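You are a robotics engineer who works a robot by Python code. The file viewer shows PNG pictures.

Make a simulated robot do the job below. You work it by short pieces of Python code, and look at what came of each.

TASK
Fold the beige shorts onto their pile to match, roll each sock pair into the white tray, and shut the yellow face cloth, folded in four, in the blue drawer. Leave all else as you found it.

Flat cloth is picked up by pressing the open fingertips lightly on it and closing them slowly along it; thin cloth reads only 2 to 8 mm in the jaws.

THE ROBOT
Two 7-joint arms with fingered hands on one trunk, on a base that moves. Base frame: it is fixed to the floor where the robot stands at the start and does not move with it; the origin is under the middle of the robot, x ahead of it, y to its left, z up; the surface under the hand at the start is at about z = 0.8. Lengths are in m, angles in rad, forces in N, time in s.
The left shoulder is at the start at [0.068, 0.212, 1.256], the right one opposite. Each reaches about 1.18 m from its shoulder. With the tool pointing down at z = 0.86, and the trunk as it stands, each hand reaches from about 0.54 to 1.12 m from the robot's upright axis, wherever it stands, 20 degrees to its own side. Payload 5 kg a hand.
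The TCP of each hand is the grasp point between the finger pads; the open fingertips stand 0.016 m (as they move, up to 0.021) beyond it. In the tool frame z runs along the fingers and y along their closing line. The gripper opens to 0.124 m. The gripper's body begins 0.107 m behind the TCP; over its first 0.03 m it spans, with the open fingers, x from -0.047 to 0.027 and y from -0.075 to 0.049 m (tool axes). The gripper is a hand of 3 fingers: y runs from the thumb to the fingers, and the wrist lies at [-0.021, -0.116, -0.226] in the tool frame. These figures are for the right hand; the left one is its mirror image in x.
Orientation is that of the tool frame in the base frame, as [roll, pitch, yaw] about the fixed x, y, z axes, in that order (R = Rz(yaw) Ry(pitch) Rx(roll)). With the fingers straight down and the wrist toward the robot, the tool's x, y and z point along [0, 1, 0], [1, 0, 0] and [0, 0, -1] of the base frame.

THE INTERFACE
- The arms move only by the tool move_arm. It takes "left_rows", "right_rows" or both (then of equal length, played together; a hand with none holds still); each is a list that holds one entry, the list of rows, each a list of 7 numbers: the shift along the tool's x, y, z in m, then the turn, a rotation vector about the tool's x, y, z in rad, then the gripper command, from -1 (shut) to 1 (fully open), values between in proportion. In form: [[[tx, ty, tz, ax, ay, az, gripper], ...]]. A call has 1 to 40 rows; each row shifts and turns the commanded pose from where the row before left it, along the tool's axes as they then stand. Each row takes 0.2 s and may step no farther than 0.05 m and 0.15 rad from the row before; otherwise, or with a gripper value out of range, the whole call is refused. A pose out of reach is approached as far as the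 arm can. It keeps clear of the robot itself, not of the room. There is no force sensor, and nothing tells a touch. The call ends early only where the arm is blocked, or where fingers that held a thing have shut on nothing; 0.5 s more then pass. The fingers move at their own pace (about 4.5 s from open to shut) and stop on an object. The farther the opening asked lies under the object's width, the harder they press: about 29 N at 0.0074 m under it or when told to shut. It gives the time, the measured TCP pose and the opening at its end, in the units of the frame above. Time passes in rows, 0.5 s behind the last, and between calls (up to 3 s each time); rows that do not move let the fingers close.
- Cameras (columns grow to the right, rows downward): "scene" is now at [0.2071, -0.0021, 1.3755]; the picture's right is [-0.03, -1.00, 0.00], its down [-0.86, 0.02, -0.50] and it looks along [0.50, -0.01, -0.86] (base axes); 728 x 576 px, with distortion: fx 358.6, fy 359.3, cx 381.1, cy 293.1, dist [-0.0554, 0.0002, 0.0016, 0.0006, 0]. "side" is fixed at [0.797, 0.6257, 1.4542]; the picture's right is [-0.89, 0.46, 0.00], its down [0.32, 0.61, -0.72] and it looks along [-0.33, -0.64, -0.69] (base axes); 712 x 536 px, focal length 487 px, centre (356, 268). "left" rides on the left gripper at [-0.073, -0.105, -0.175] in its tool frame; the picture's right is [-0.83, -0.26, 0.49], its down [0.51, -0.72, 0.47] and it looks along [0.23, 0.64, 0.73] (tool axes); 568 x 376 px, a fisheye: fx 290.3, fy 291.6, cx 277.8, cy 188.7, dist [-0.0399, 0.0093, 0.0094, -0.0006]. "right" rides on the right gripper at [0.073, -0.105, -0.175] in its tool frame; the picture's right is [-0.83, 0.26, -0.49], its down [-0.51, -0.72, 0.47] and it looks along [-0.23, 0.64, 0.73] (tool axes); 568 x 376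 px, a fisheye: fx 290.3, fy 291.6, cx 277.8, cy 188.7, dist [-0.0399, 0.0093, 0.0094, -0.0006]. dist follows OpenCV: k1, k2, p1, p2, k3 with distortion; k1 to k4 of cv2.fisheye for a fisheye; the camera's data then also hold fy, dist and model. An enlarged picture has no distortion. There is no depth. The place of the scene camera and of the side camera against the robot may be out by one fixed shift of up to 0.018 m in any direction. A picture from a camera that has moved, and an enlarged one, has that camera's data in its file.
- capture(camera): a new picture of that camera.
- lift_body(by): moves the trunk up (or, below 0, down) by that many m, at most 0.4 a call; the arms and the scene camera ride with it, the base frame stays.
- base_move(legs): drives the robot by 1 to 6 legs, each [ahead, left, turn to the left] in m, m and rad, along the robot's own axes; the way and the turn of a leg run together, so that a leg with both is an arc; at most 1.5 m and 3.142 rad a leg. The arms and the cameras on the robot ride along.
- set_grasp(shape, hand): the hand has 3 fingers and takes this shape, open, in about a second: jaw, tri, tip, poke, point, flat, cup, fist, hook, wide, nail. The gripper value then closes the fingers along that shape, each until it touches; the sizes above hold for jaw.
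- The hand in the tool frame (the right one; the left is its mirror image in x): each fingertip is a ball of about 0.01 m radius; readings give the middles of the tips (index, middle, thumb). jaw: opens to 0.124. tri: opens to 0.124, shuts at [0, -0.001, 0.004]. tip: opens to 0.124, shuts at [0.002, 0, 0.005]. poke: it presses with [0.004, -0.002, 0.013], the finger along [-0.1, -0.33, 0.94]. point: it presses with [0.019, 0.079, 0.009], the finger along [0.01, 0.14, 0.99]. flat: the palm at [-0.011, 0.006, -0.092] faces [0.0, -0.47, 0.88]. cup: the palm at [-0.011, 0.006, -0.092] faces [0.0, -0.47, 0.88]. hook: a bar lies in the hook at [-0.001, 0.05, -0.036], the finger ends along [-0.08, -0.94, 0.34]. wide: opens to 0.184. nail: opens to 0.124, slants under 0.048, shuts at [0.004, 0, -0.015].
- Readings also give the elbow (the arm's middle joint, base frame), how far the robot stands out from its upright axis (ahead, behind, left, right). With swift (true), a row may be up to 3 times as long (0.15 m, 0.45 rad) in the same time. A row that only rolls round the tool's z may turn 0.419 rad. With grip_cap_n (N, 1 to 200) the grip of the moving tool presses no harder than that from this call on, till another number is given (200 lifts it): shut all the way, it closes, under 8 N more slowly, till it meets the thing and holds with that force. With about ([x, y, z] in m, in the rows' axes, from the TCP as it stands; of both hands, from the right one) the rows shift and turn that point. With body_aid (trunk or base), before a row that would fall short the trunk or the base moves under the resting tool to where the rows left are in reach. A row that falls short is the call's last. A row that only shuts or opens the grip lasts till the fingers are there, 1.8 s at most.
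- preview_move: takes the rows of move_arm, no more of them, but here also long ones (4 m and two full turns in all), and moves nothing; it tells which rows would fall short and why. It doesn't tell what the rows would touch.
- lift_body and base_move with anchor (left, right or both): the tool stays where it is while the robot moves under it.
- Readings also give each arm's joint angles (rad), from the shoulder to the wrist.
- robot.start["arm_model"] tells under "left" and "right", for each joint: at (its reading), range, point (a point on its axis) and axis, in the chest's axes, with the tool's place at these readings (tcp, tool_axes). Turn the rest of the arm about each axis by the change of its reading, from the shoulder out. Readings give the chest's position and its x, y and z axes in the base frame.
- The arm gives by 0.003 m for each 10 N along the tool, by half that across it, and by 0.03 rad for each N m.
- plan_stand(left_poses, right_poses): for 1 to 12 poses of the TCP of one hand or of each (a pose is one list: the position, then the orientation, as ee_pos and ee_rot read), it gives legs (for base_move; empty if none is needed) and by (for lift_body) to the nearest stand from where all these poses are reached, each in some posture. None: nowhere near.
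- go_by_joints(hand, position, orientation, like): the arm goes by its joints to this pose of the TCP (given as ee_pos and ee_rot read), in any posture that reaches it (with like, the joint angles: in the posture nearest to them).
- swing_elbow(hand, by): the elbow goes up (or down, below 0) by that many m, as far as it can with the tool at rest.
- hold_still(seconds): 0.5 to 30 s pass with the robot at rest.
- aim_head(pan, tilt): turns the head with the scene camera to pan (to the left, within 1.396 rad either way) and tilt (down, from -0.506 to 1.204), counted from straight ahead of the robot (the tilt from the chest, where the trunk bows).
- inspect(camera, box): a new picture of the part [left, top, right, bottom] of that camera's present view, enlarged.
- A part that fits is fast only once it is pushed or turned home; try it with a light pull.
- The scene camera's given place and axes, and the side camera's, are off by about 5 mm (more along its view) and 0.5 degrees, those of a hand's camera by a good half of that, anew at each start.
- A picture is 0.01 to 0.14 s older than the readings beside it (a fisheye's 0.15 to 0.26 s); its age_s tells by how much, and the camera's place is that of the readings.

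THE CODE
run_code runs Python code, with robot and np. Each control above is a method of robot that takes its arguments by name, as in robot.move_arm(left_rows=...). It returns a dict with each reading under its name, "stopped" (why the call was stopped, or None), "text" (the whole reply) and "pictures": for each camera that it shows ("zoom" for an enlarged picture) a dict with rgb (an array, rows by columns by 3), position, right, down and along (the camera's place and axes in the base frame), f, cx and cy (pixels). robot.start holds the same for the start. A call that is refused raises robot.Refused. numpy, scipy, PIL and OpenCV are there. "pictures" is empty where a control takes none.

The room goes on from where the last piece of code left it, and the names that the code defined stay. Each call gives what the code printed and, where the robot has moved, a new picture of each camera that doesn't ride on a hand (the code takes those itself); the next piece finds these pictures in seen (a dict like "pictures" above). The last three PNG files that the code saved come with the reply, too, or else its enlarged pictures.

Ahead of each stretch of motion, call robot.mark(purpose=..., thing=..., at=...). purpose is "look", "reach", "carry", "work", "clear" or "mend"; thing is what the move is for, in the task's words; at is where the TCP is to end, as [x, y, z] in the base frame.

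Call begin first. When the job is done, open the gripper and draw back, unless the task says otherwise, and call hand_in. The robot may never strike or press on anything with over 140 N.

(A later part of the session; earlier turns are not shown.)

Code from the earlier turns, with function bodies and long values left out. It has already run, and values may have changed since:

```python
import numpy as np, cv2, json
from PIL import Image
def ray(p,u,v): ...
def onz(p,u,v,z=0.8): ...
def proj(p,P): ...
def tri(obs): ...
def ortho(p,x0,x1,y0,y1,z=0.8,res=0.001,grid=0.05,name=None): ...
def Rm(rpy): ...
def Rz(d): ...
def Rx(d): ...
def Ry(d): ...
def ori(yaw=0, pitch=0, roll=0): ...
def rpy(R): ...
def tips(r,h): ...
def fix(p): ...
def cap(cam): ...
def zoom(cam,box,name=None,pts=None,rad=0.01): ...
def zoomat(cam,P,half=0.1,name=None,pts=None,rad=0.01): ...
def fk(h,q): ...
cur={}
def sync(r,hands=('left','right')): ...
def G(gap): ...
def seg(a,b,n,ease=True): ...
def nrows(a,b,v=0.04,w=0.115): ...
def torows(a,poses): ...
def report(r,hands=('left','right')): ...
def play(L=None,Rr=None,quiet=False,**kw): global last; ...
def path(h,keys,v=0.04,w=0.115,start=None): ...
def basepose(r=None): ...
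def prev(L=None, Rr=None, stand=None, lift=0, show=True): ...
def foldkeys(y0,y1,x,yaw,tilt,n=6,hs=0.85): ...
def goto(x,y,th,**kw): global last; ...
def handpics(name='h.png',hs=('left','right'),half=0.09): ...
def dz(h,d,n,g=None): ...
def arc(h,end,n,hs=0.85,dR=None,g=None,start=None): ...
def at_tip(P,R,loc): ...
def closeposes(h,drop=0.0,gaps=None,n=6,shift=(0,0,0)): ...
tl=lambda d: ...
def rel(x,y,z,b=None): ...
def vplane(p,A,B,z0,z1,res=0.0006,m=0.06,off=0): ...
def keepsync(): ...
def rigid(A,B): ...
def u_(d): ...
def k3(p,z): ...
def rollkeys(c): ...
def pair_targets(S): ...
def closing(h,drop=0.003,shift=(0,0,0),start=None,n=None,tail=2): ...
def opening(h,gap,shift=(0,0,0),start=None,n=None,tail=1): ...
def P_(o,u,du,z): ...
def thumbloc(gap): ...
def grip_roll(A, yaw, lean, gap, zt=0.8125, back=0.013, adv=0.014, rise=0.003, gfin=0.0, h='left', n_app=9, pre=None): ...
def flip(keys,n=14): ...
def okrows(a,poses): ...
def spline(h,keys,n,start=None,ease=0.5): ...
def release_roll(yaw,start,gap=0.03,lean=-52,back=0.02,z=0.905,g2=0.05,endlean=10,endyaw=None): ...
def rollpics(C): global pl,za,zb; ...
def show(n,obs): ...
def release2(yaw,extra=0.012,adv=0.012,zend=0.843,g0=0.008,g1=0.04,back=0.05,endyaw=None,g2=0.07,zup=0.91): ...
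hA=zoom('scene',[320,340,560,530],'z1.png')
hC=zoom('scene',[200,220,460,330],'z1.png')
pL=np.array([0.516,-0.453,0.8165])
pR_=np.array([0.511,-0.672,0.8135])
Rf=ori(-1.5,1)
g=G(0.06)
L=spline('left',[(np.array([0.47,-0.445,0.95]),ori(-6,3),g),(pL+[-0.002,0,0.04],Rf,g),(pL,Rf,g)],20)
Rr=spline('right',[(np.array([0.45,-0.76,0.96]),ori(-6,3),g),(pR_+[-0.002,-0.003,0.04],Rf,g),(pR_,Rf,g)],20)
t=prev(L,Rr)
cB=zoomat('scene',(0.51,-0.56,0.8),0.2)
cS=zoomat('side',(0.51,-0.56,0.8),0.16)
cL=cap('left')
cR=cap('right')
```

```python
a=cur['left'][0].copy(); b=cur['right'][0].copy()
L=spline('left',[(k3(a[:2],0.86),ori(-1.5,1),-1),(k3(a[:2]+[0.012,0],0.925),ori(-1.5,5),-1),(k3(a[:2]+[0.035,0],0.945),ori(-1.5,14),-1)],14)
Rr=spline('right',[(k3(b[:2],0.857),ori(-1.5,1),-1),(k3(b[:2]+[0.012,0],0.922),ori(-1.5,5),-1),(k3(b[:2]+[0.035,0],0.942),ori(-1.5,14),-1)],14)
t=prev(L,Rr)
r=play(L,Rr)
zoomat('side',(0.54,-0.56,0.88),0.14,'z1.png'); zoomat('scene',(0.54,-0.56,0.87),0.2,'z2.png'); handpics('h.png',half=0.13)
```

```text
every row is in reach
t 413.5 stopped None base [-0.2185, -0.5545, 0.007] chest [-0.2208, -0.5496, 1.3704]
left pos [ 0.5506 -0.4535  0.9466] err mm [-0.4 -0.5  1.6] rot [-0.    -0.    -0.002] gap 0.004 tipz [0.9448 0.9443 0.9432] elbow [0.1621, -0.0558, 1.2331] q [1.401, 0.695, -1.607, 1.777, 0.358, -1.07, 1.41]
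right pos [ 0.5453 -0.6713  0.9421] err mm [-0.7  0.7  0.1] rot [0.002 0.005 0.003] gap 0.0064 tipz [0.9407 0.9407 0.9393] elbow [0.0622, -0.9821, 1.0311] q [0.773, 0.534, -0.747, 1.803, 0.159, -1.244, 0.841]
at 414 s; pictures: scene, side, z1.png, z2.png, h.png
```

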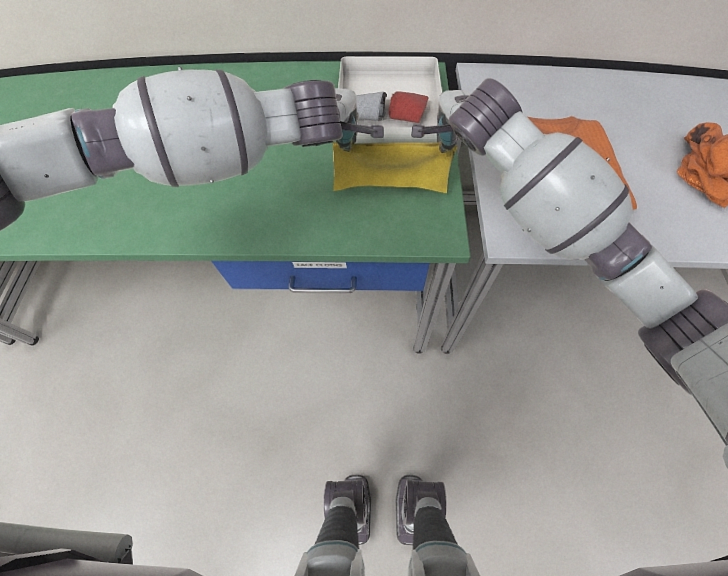

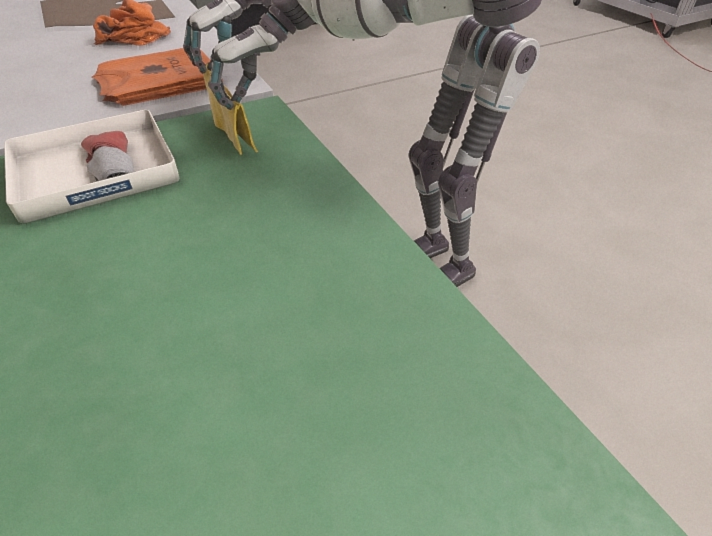

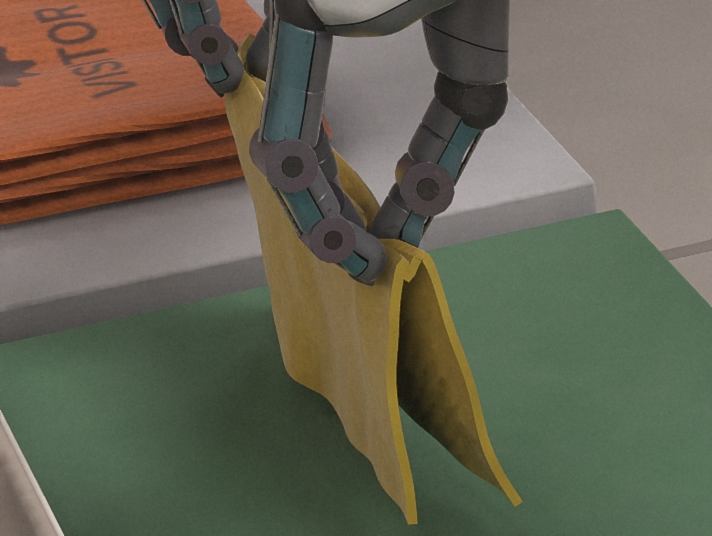

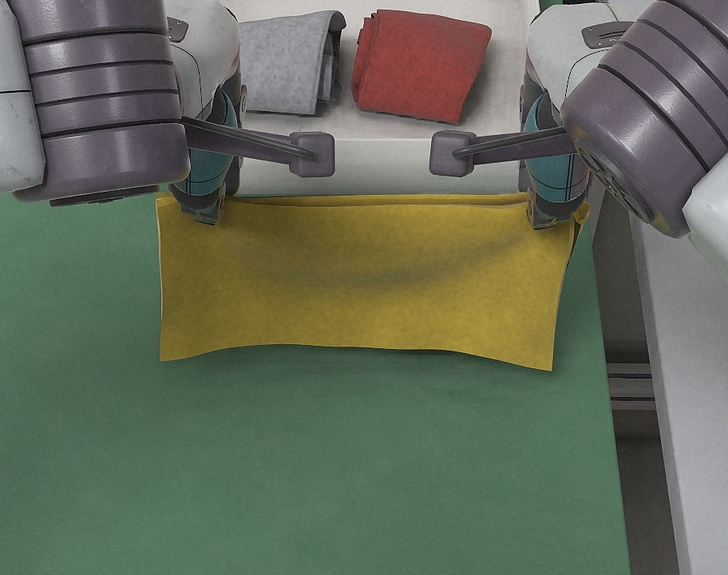

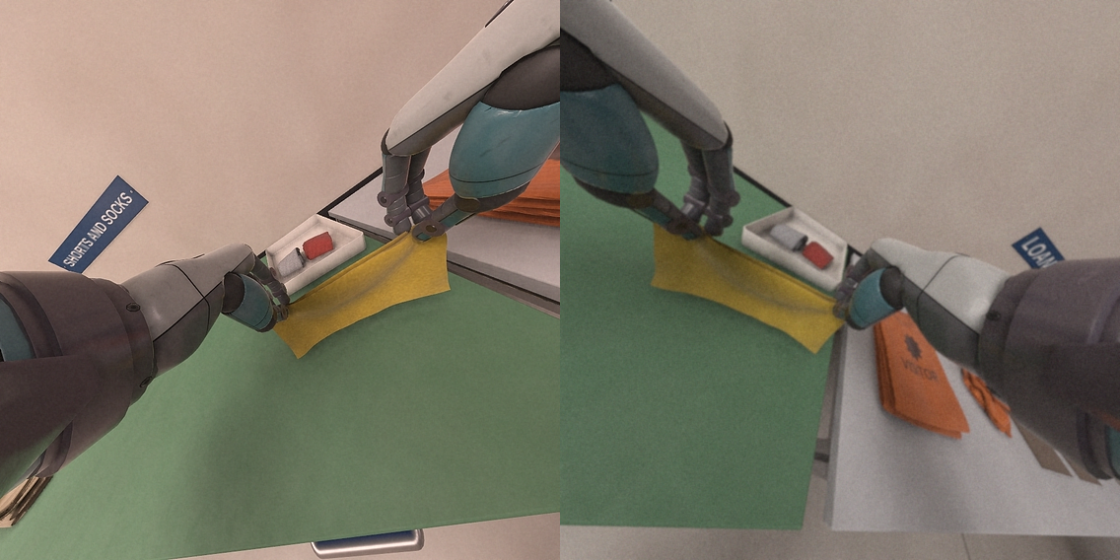

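```python
def laykeys(p0,dz0):
    y=p0[1]; dx=p0[0]-cur['left'][0][0]
    K=[(0.475,0.945,-12),(0.425,0.930,-26),(0.436,0.908,-30),(0.480,0.885,-36),(0.525,0.855,-44),(0.553,0.834,-48)]
    return [(np.array([x+dx,y,z+dz0]),ori(-1.5,l),-1,s) for (x,z,l),s in zip(K,[0.07,0.13,0.17,0.23,0.29,0.33])]
L=spline('left',laykeys(cur['left'][0],0),26); Rr=spline('right',laykeys(cur['right'][0],-0.003),26)
print(len(L),len(Rr)); t=prev(L,Rr)
print(np.round([[p[0][0],p[0][2]] for p in L],3).T)
if t.startswith('every'): r=play(L[:17],Rr[:17])
zoomat('side',(0.47,-0.56,0.86),0.14,'z1.png'); zoomat('scene',(0.47,-0.56,0.85),0.2,'z2.png')
```

```text
26 26
every row is in reach
[[0.542 0.533 0.521 0.51  0.497 0.484 0.471 0.456 0.44  0.428 0.425 0.428
  0.434 0.441 0.453 0.465 0.478 0.489 0.5   0.51  0.519 0.528 0.536 0.542
  0.548 0.553]
 [0.945 0.945 0.945 0.945 0.945 0.945 0.945 0.943 0.939 0.934 0.929 0.92
  0.911 0.903 0.898 0.892 0.886 0.88  0.873 0.866 0.859 0.853 0.847 0.842
  0.838 0.834]]
t 418.9 stopped None base [-0.2184, -0.5545, 0.007] chest [-0.2202, -0.5495, 1.3706]
left pos [ 0.4781 -0.453   0.8862] err mm [0.2 0.  0. ] rot [-0.002  0.001  0.004] gap 0.002 tipz [0.8764 0.8776 0.8896] elbow [0.209, -0.1289, 1.238] q [1.445, 0.52, -1.585, 1.361, 1.33, -1.344, 0.843]
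right pos [ 0.4736 -0.6711  0.8838] err mm [0.7 0.9 0.6] rot [-0.001  0.001 -0.001] gap 0.0016 tipz [0.8728 0.8754 0.8865] elbow [0.1351, -0.9171, 1.061] q [0.946, 0.386, -0.724, 1.401, 0.735, -1.78, 0.62]
at 419 s; pictures: scene, side, z1.png, z2.png
```

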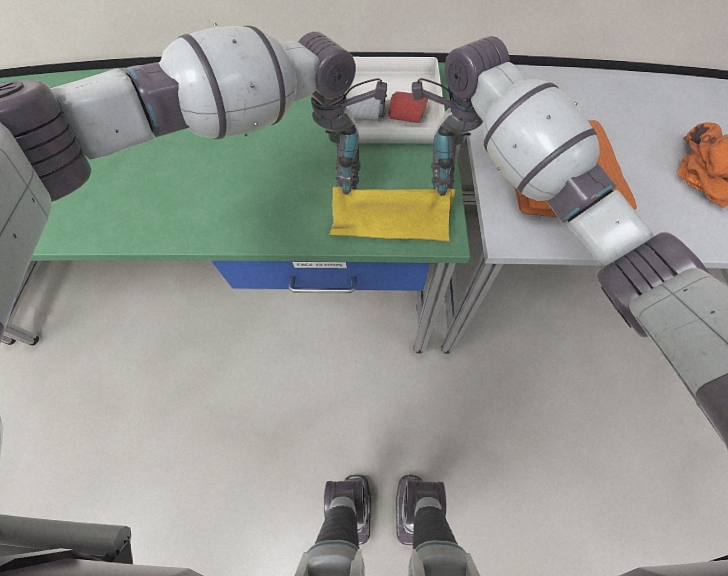

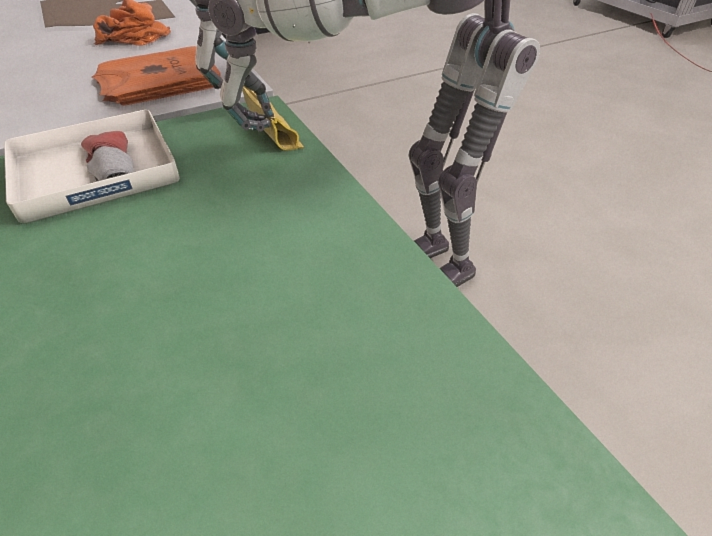

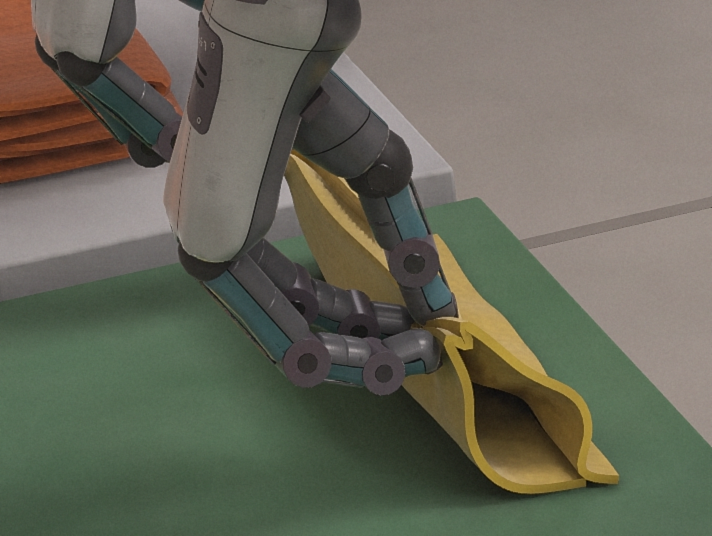

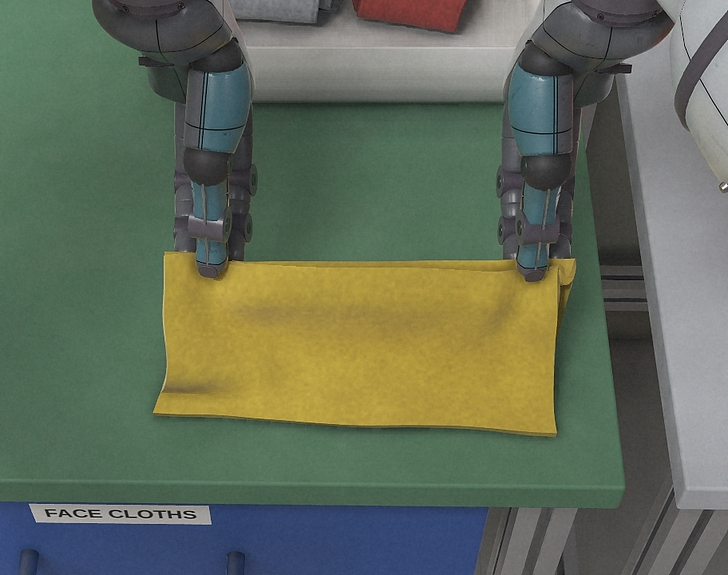

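```python
r=play(L[17:],Rr[17:])
zoomat('side',(0.5,-0.56,0.82),0.13,'z1.png'); zoomat('scene',(0.5,-0.56,0.82),0.18,'z2.png')
```

```text
t 421.3 stopped None base [-0.2185, -0.5545, 0.007] chest [-0.2206, -0.5499, 1.3702]
left pos [ 0.5521 -0.4536  0.8344] err mm [-0.9 -0.6  0.4] rot [-0.    -0.     0.005] gap 0.0012 tipz [0.8235 0.8249 0.8394] elbow [0.2469, -0.287, 1.208] q [1.408, 0.175, -1.557, 0.602, 1.494, -1.445, 0.403]
right pos [ 0.548  -0.6715  0.8318] err mm [-0.   0.5  0.8] rot [-0.    -0.    -0.004] gap 0.0012 tipz [0.8197 0.8227 0.8363] elbow [0.2141, -0.811, 1.1279] q [1.169, 0.161, -0.759, 0.686, 0.761, -1.679, 0.349]
at 421 s; pictures: scene, side, z1.png, z2.png
```

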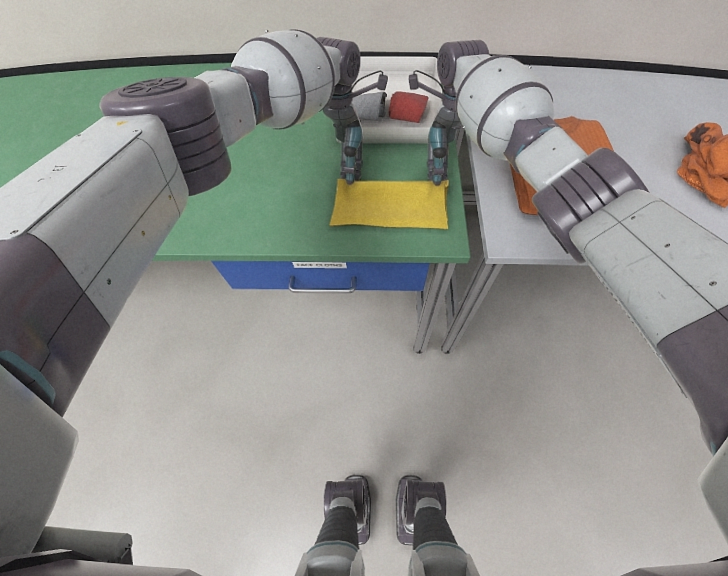

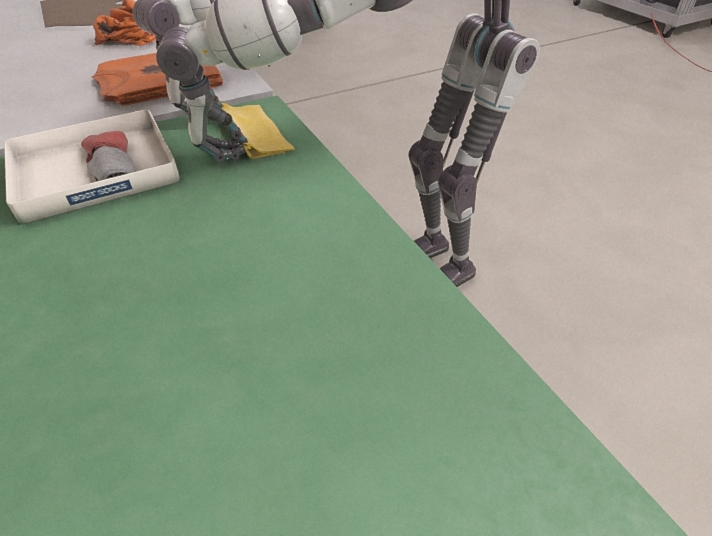

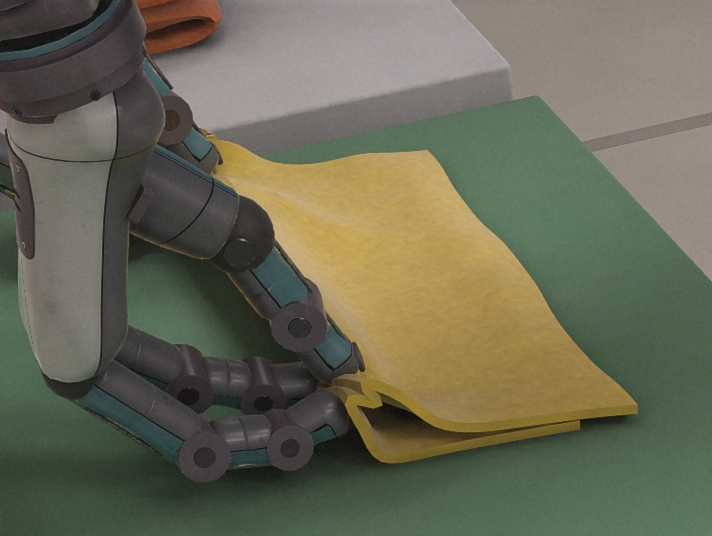

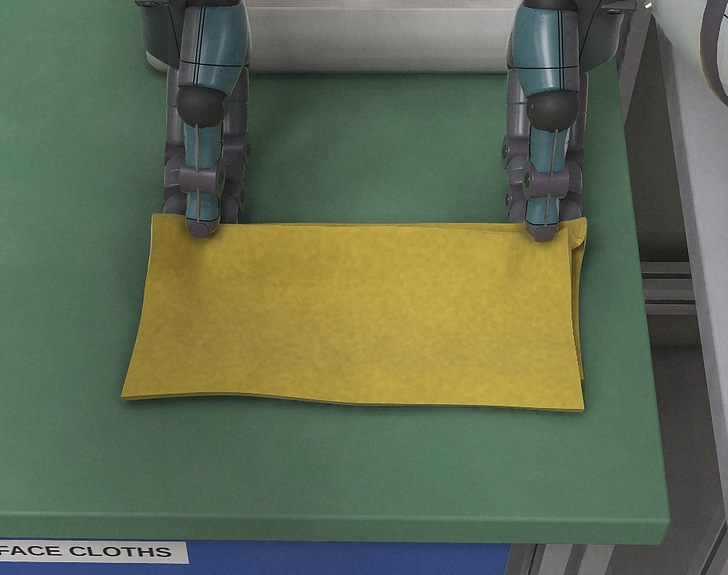

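```python
def K2(h,K):
    dx=0 if h=='left' else -0.005; dz0=0 if h=='left' else -0.003; y=cur[h][0][1]
    return [(np.array([x+dx,y,z+dz0]),ori(-1.5,l),-1) for x,z,l in K]
K=[(0.538,0.868,-44),(0.505,0.902,-38),(0.472,0.912,-34)]
L=spline('left',K2('left',K),10); Rr=spline('right',K2('right',K),10)
robot.mark(purpose='mend',thing='edges of the yellow face cloth, 2 cm apart',at=[0.55,-0.453,0.834])
t=prev(L,Rr); r=play(L,Rr)
zoomat('side',(0.47,-0.5,0.85),0.11,'z1.png'); zoomat('scene',(0.47,-0.56,0.85),0.18,'z2.png')
```

```text
every row is in reach
t 423.9 stopped None base [-0.2185, -0.5545, 0.007] chest [-0.2208, -0.5494, 1.3698]
left pos [ 0.4712 -0.4529  0.9132] err mm [-0.8  0.1  1.2] rot [ 0.001 -0.005 -0.001] gap 0.0012 tipz [0.9035 0.9048 0.9152] elbow [0.207, -0.1139, 1.254] q [1.484, 0.555, -1.592, 1.447, 1.318, -1.351, 0.888]
right pos [ 0.4658 -0.6712  0.9102] err mm [-1.2  0.8  1.2] rot [-0.    -0.003 -0.001] gap 0.0012 tipz [0.8994 0.902  0.9126] elbow [0.133, -0.9299, 1.064] q [0.949, 0.414, -0.719, 1.485, 0.745, -1.806, 0.653]
at 424 s; pictures: scene, side, z1.png, z2.png
```

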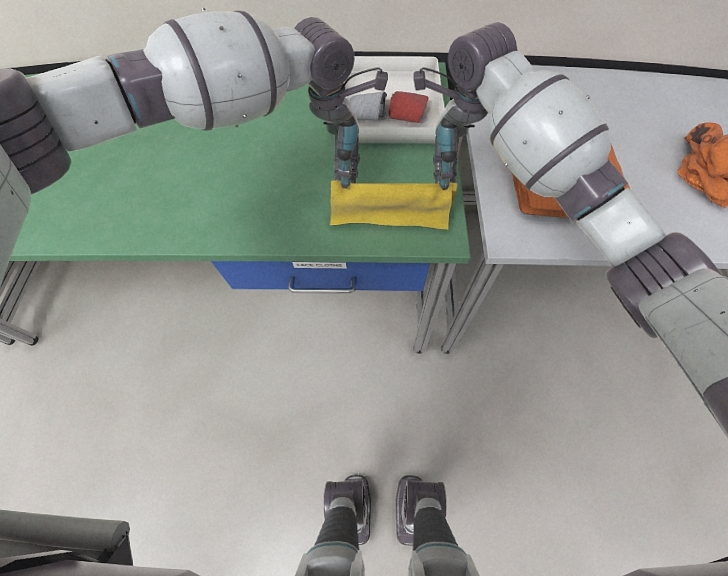

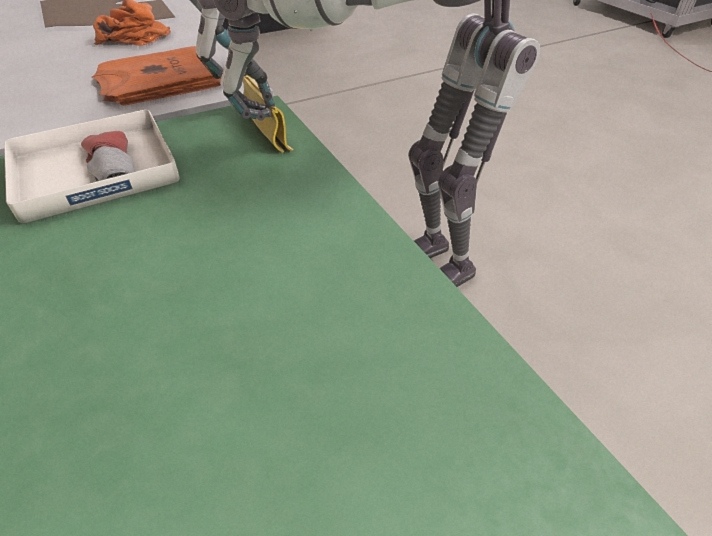

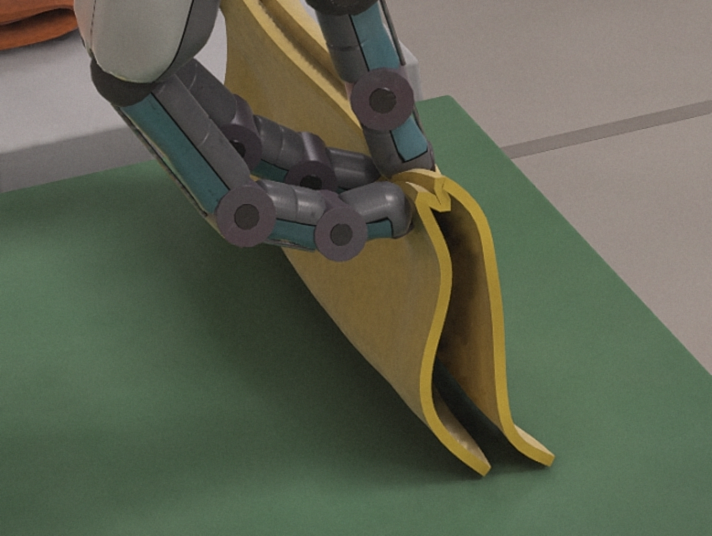

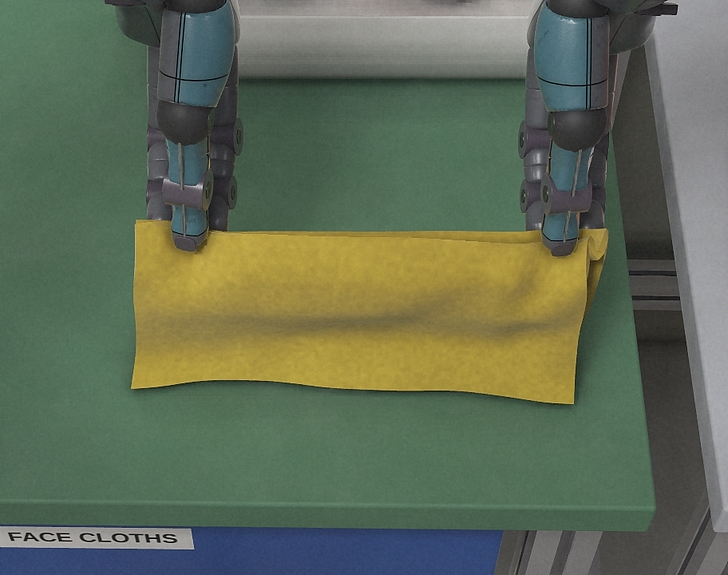

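```python
K=[(0.478,0.897,-38),(0.492,0.879,-44)]
L=spline('left',K2('left',K),6); Rr=spline('right',K2('right',K),6)
t=prev(L,Rr); r=play(L,Rr)
zs=zoomat('side',(0.47,-0.5,0.84),0.10,'z1.png'); zoomat('scene',(0.47,-0.56,0.85),0.18,'z2.png')
```

```text
every row is in reach
t 425.9 stopped None base [-0.2185, -0.5545, 0.007] chest [-0.2205, -0.5492, 1.3698]
left pos [ 0.4919 -0.4537  0.8796] err mm [-0.1 -0.7  0.6] rot [-0.003 -0.     0.002] gap 0.0012 tipz [0.869  0.8703 0.8833] elbow [0.2259, -0.17, 1.2302] q [1.442, 0.426, -1.571, 1.15, 1.447, -1.433, 0.703]
right pos [ 0.487  -0.6709  0.877 ] err mm [0.  1.1 1. ] rot [ 0.002 -0.001 -0.004] gap 0.0012 tipz [0.8652 0.868  0.8809] elbow [0.163, -0.8891, 1.079] q [1.019, 0.325, -0.735, 1.199, 0.794, -1.826, 0.552]
at 426 s; pictures: scene, side, z1.png, z2.png
```

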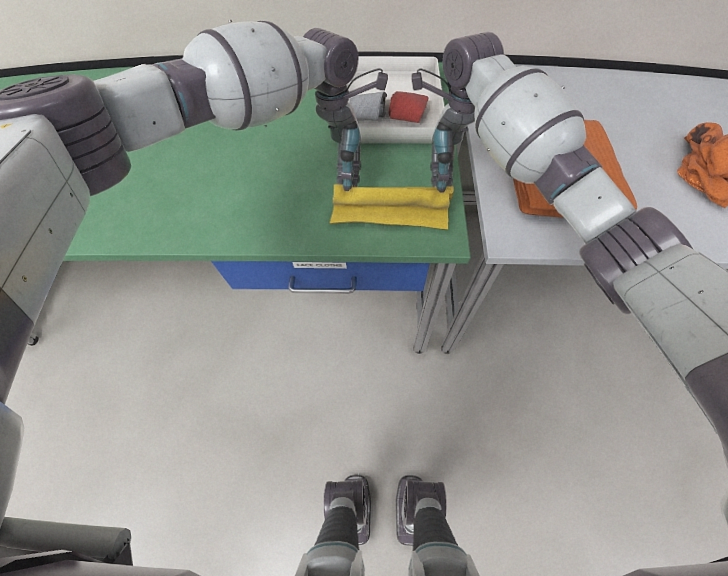

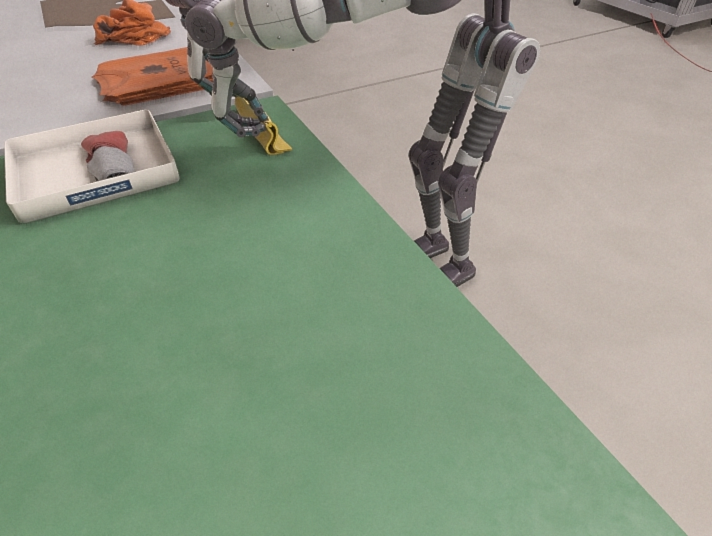

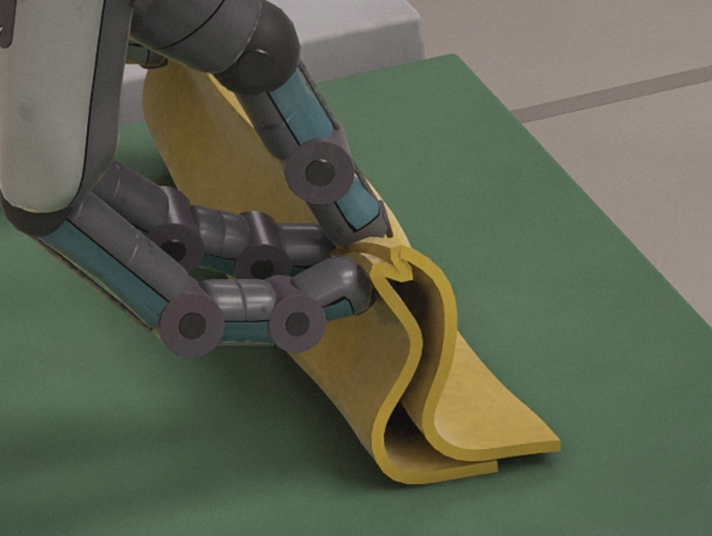

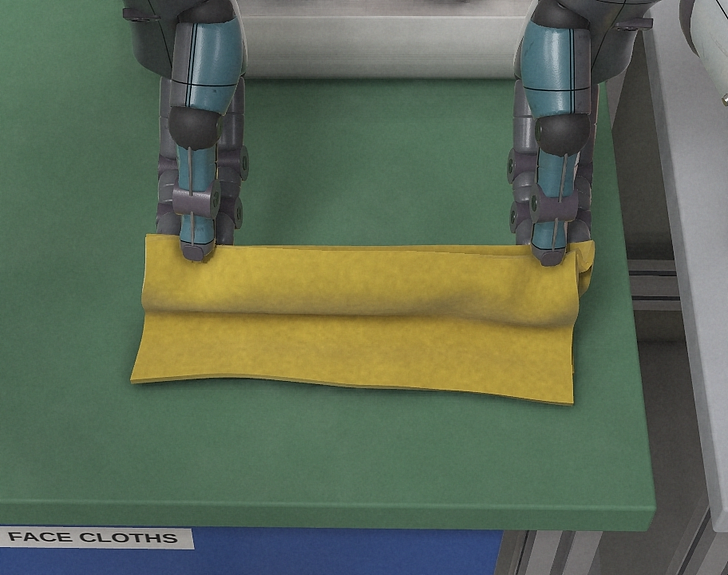

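```python
K=[(0.53,0.857,-46),(0.559,0.833,-48)]
L=spline('left',K2('left',K),7); Rr=spline('right',K2('right',K),7)
def rel3(h,start,yaw,gap=0.03):
    Rf=start[1]; u=u_(yaw)
    O_=opening(h,gap,-0.45*gap*Rf[:,1],start=start,tail=0); a_=O_[-1]
    O_+=spline(h,[(a_[0]+0.022*u+[0,0,0.012],None,G(gap+0.008)),(a_[0]+0.024*u+[0,0,0.055],ori(yaw,-25),G(0.05))],7,start=a_)
    return O_
L2=rel3('left',L[-1],-1.5); R2=rel3('right',Rr[-1],-1.5)
print(len(L2),len(R2),L2[-1][0])
t=prev(L+L2,Rr+R2)
robot.mark(purpose='work',thing='fold the yellow face cloth in half',at=[0.559,-0.453,0.833])
if t.startswith('every'):
    r=play(L+L2,Rr+R2)
zs=zoomat('side',(0.51,-0.55,0.81),0.12,'z1.png'); zoomat('scene',(0.5,-0.56,0.82),0.18,'z2.png')
```

```text
13 13 [ 0.574  -0.4534  0.898 ]
every row is in reach
t 430.6 stopped None base [-0.2185, -0.5545, 0.007] chest [-0.2202, -0.5495, 1.3699]
left pos [ 0.5743 -0.4533  0.8984] err mm [0.3 0.1 0.4] rot [-0.002 -0.002  0.002] gap 0.0488 tipz [0.8797 0.8794 0.9099] elbow [0.229, -0.16, 1.2541] q [1.499, 0.447, -1.613, 1.196, 1.262, -1.196, 0.784]
right pos [ 0.5689 -0.6722  0.895 ] err mm [-0.1  0.2 -0. ] rot [-0.002  0.002  0.   ] gap 0.048 tipz [0.8761 0.8756 0.9065] elbow [0.17, -0.8981, 1.093] q [1.054, 0.347, -0.764, 1.234, 0.665, -1.58, 0.557]
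at 431 s; pictures: scene, side, z1.png, z2.png
```

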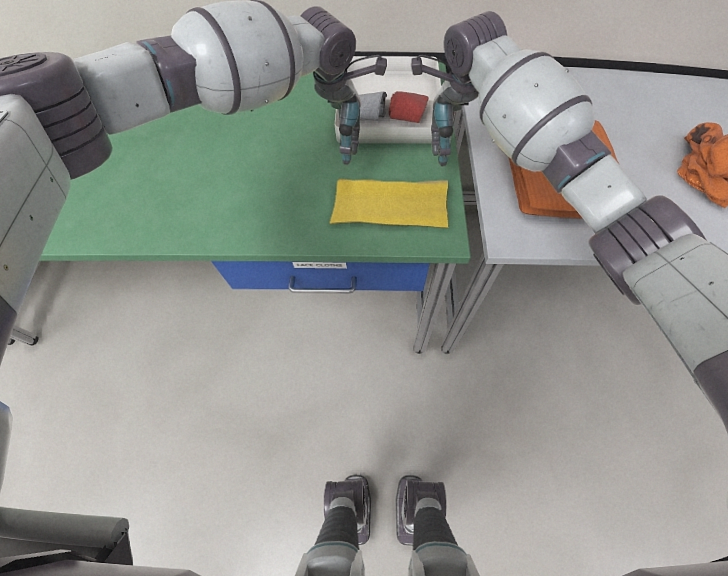

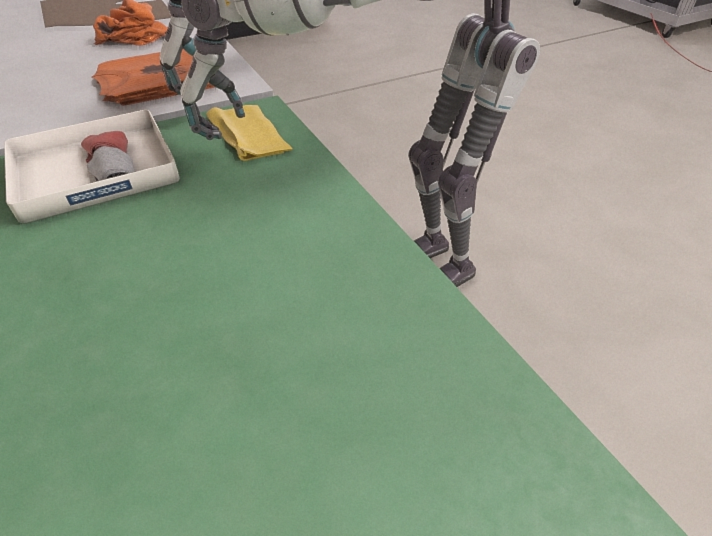

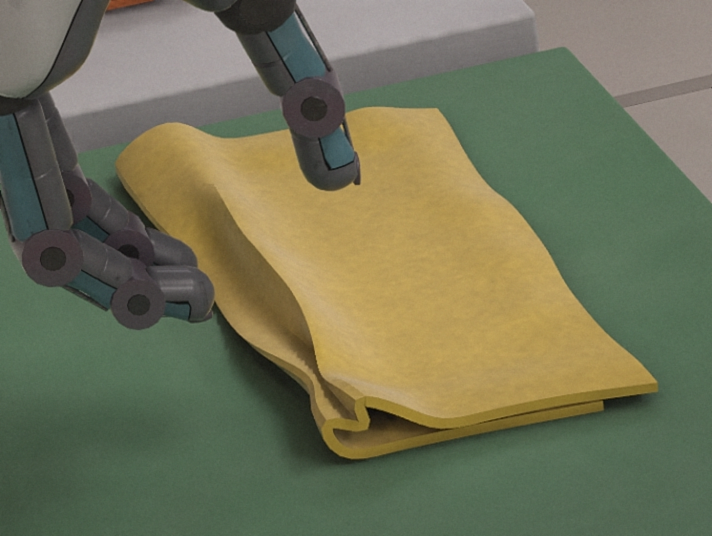

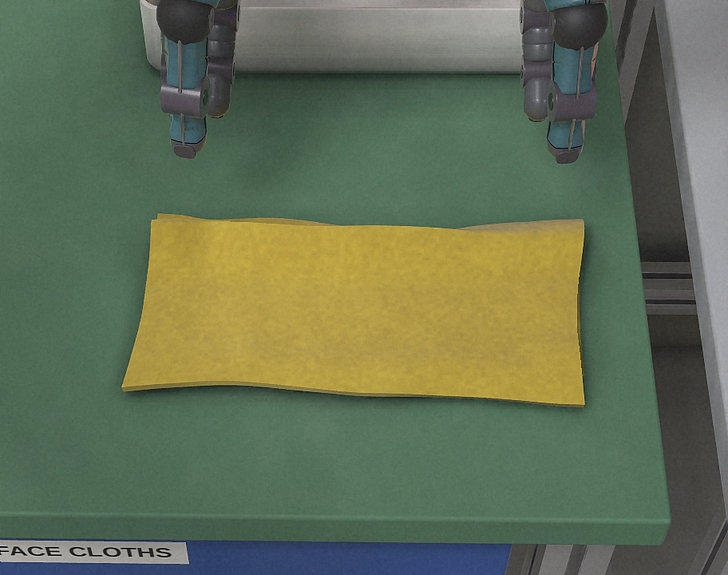

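```python
cB=zoomat('scene',(0.51,-0.56,0.8),0.18); cS=zoomat('side',(0.51,-0.56,0.8),0.15); cL=cap('left'); cR=cap('right')
Image.fromarray(np.hstack([ortho(p,0.40,0.64,-0.74,-0.38,z=0.807,res=0.0008,grid=0.02) for p in (cB,cS,cL,cR)])).save('o.png')
Image.fromarray(np.hstack([cL['rgb'],cR['rgb']])).save('h.png')
zs=zoomat('side',(0.55,-0.47,0.81),0.05,'z1.png')
```

```text
at 431 s; pictures: o.png, h.png, z1.png
```

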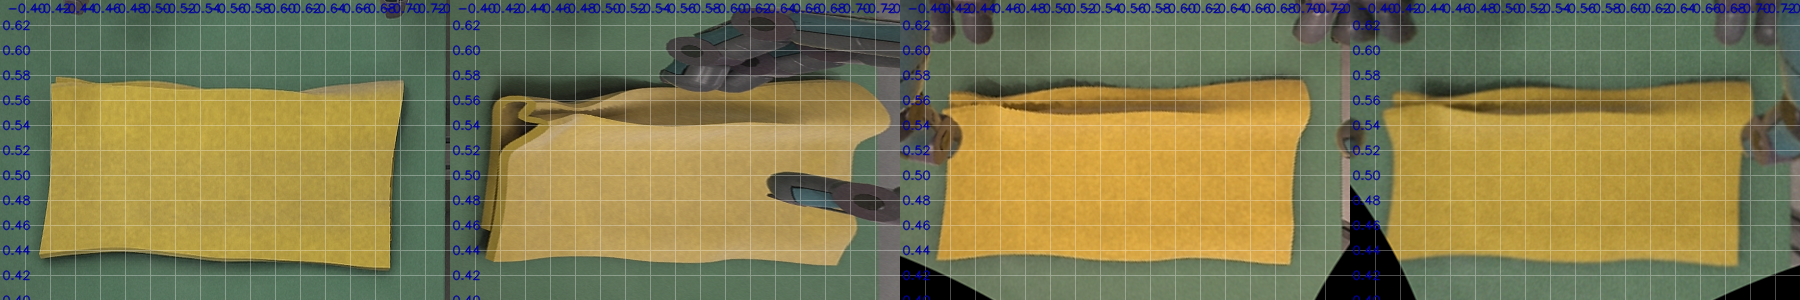

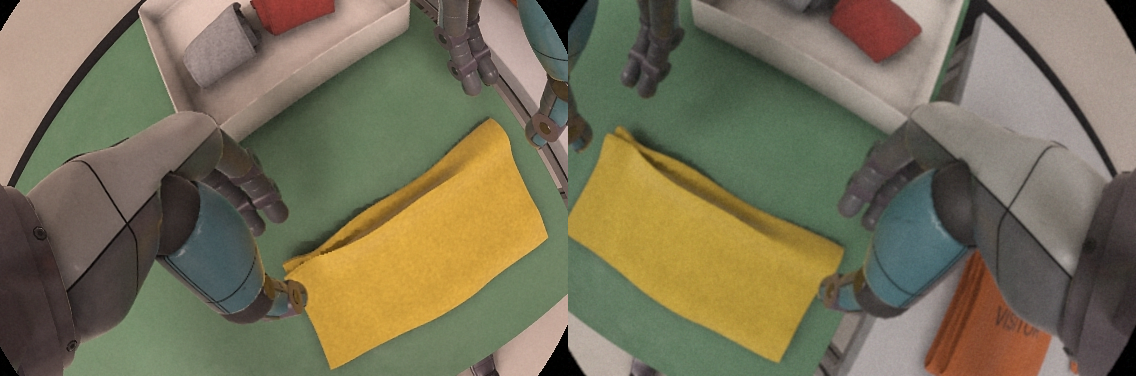

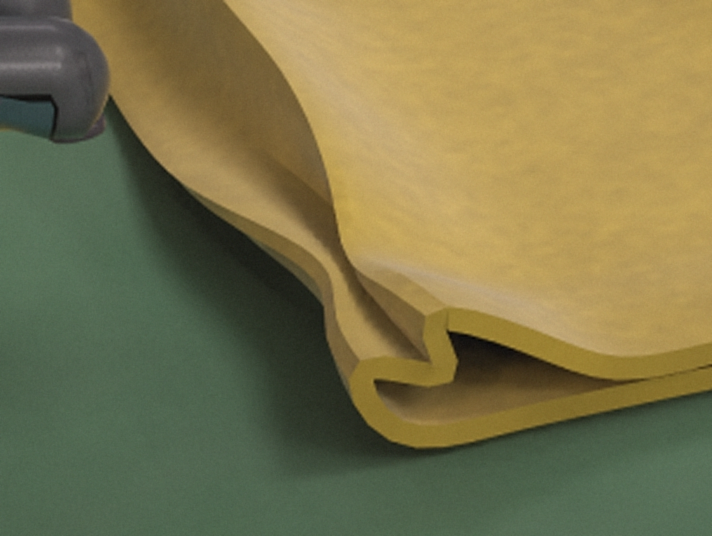

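```python
print('post L',tri([(hA,239,190),(hC,263,295)])); print('post R',tri([(hA,435,305),(hC,433,298)]))
print('bend L',tri([(hA,224,240),(hC,263,327)])); print('bend R',tri([(hA,411,348),(hC,429,330)]))
print('low L',tri([(hA,46,92),(hC,95,326)]))
L=spline('left',[(np.array([0.47,-0.42,0.935]),ori(0,5),G(0.05)),(np.array([0.30,-0.375,0.89]),ori(0,38),G(0.05)),(np.array([0.245,-0.365,0.80]),ori(0,52),G(0.045)),(np.array([0.262,-0.365,0.728]),ori(0,55),G(0.045))],22)
Rr=spline('right',[(np.array([0.56,-0.665,0.93]),ori(18,-14),G(0.055)),(np.array([0.525,-0.62,0.94]),ori(60,-3),G(0.055)),(np.array([0.503,-0.571,0.91]),ori(88,1),G(0.055))],22)
print(len(L),len(Rr)); t=prev(L,Rr)
robot.mark(purpose='reach',thing='handle of the blue drawer',at=[0.33,-0.365,0.675])
if t.startswith('every'): r=play(L,Rr)
hL=zoomat('left',(0.33,-0.385,0.68),0.12,'z1.png'); hD=zoomat('scene',(0.32,-0.385,0.70),0.14,'z2.png')
```

```text
post L (array([ 0.3625, -0.3022,  0.6753]), [0.00047764865246164434, 0.0004776486524616657])
post R (array([ 0.3618, -0.4627,  0.6736]), [0.0001954390192390794, 0.00019543901923899524])
bend L (array([ 0.324 , -0.3094,  0.6845]), [8.657585622452926e-05, 8.657585622449726e-05])
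bend R (array([ 0.3279, -0.4598,  0.6728]), [0.0004358476134307756, 0.00043584761343071313])
low L (array([ 0.364 , -0.1178,  0.607 ]), [0.0007653762131461969, 0.0007653762131462986])
22 22
every row is in reach
t 436.2 stopped None base [-0.2185, -0.5545, 0.007] chest [-0.2208, -0.5497, 1.3702]
left pos [ 0.2627 -0.3654  0.729 ] err mm [ 0.7 -0.4  1. ] rot [ 0.     0.    -0.002] gap 0.0464 tipz [0.7529 0.7522 0.7004] elbow [-0.0053, -0.02, 1.066] q [0.801, 0.789, -1.957, 1.766, -1.171, -1.587, 2.25]
right pos [ 0.5036 -0.571   0.9111] err mm [0.6 0.  1.1] rot [ 0.003  0.002 -0.002] gap 0.054 tipz [0.9075 0.907  0.9066] elbow [0.148, -0.9241, 1.079] q [0.998, 0.407, -0.801, 1.361, 1.34, -1.342, -0.93]
at 436 s; pictures: scene, side, z1.png, z2.png
```

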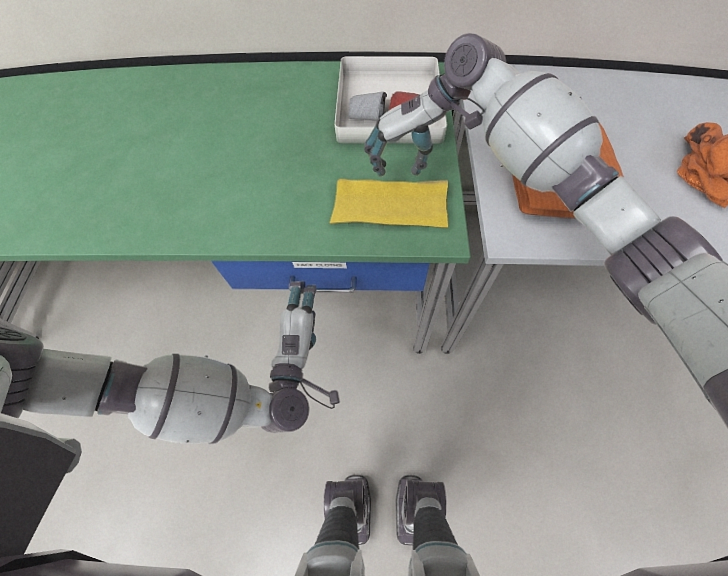

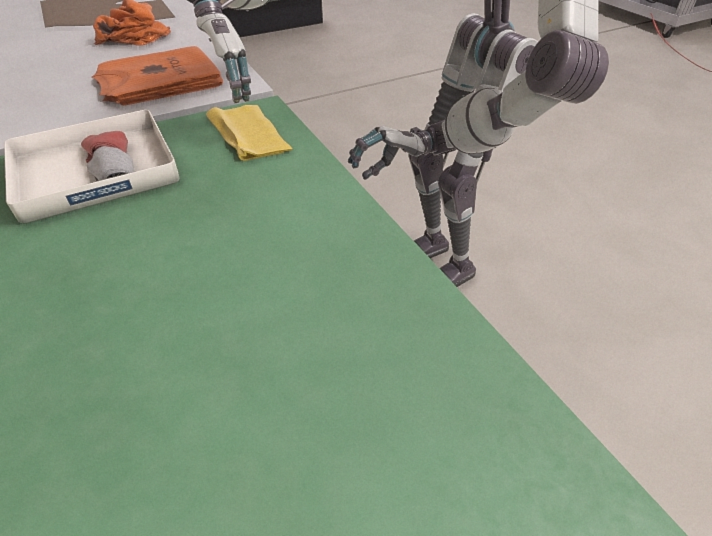

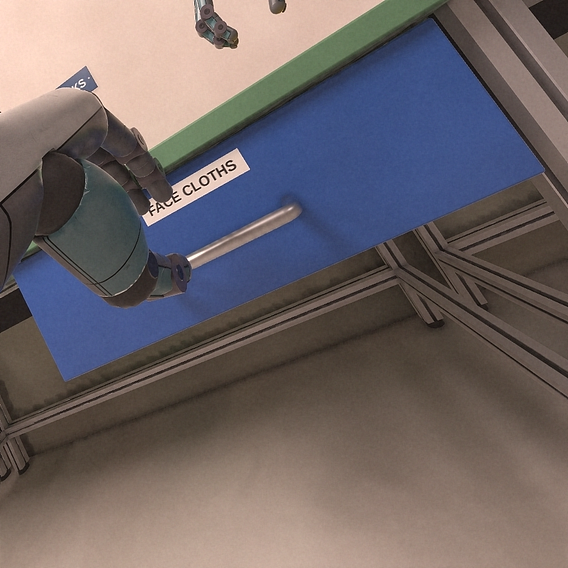

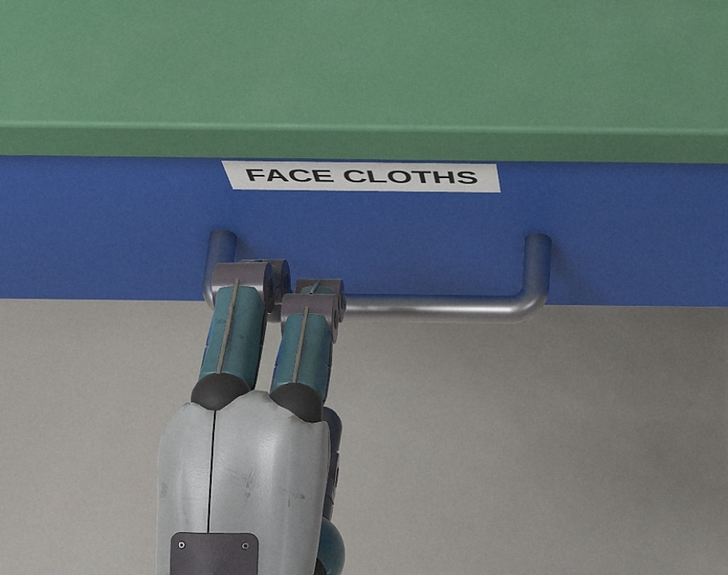

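```python
def line_y(obs):
    A=[];b=[]
    for p,u_px,v_px in obs:
        o,d=ray(p,u_px,v_px); n=np.array([-d[2],d[0]]); n/=np.linalg.norm(n); A.append(n); b.append(n@o[[0,2]])
    A=np.array(A);b=np.array(b); s=np.linalg.lstsq(A,b,rcond=None)[0]; return s,np.round(A@s-b,4)
print('bar',line_y([(hL,200,259),(hL,275,220),(hD,400,307),(hD,480,308),(hA,270,271),(hA,370,331)]))
print('low edge',line_y([(hL,65,381),(hL,543,172),(hD,100,298),(hD,650,305)]))
print('label low',line_y([(hL,148,226),(hL,248,169),(hD,233,189),(hD,500,192)]))
print('top edge',line_y([(hL,433,17),(hL,260,120)]+[(hC,640,257)]))
o,d=ray(hL,434,16); print(o+d*(0.361-o[0])/d[0]); o,d=ray(hL,543,172); print(o+d*(0.361-o[0])/d[0]); o,d=ray(hL,65,381); print(o+d*(0.361-o[0])/d[0])
print('bar dia',22/hD['f']*np.linalg.norm(hD['position']-[0.32,-0.41,0.68]))
```

```text
bar (array([0.3226, 0.6778]), array([ 0.0006, -0.0006, -0.    ,  0.0002, -0.0001,  0.    ]))
low edge (array([0.3629, 0.6064]), array([-0.0003,  0.0003, -0.0009,  0.0009]))
label low (array([0.3607, 0.7266]), array([ 0.0005, -0.0005, -0.0003,  0.0003]))
top edge (array([0.3525, 0.7639]), array([ 0.0001, -0.0001, -0.    ]))
[ 0.361  -0.6505  0.7646]
[ 0.361  -0.6465  0.6069]
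[ 0.361  -0.1195  0.6075]
bar dia 0.011035623082681526
at 436 s; pictures: none, as the robot has not moved
```

```python
Rh=ori(0,68); bar=np.array([0.3226,-0.375,0.678]); ph=bar+0.008*Rh[:,2]
app=spline('left',[(ph-0.04*Rh[:,2],Rh,G(0.036)),(ph,Rh,G(0.036))],9)
cl=[[ph,Rh,G(x)] for x in (0.03,0.024,0.018,0.012)]+[[ph,Rh,-1]]*3
pull=[[ph-[0.02*(i+1),0,0],Rh,-1] for i in range(13)]
t=prev(app+cl+pull)
if t.startswith('every'): r=play(app+cl)
hL=zoomat('left',bar,0.07,'z1.png'); hD=zoomat('scene',bar,0.1,'z2.png')
```

```text
every row is in reach
t 441.9 stopped None base [-0.2185, -0.5545, 0.007] chest [-0.2197, -0.5496, 1.3703]
left pos [ 0.3329 -0.3765  0.6742] err mm [ 2.9 -1.5 -0.8] rot [-0.002  0.001 -0.003] gap 0.0008 tipz [0.6789 0.6753 0.6654] elbow [0.0121, -0.101, 1.009] q [0.749, 0.585, -1.906, 1.33, -1.286, -1.653, 2.456]
at 442 s; pictures: scene, side, z1.png, z2.png
```

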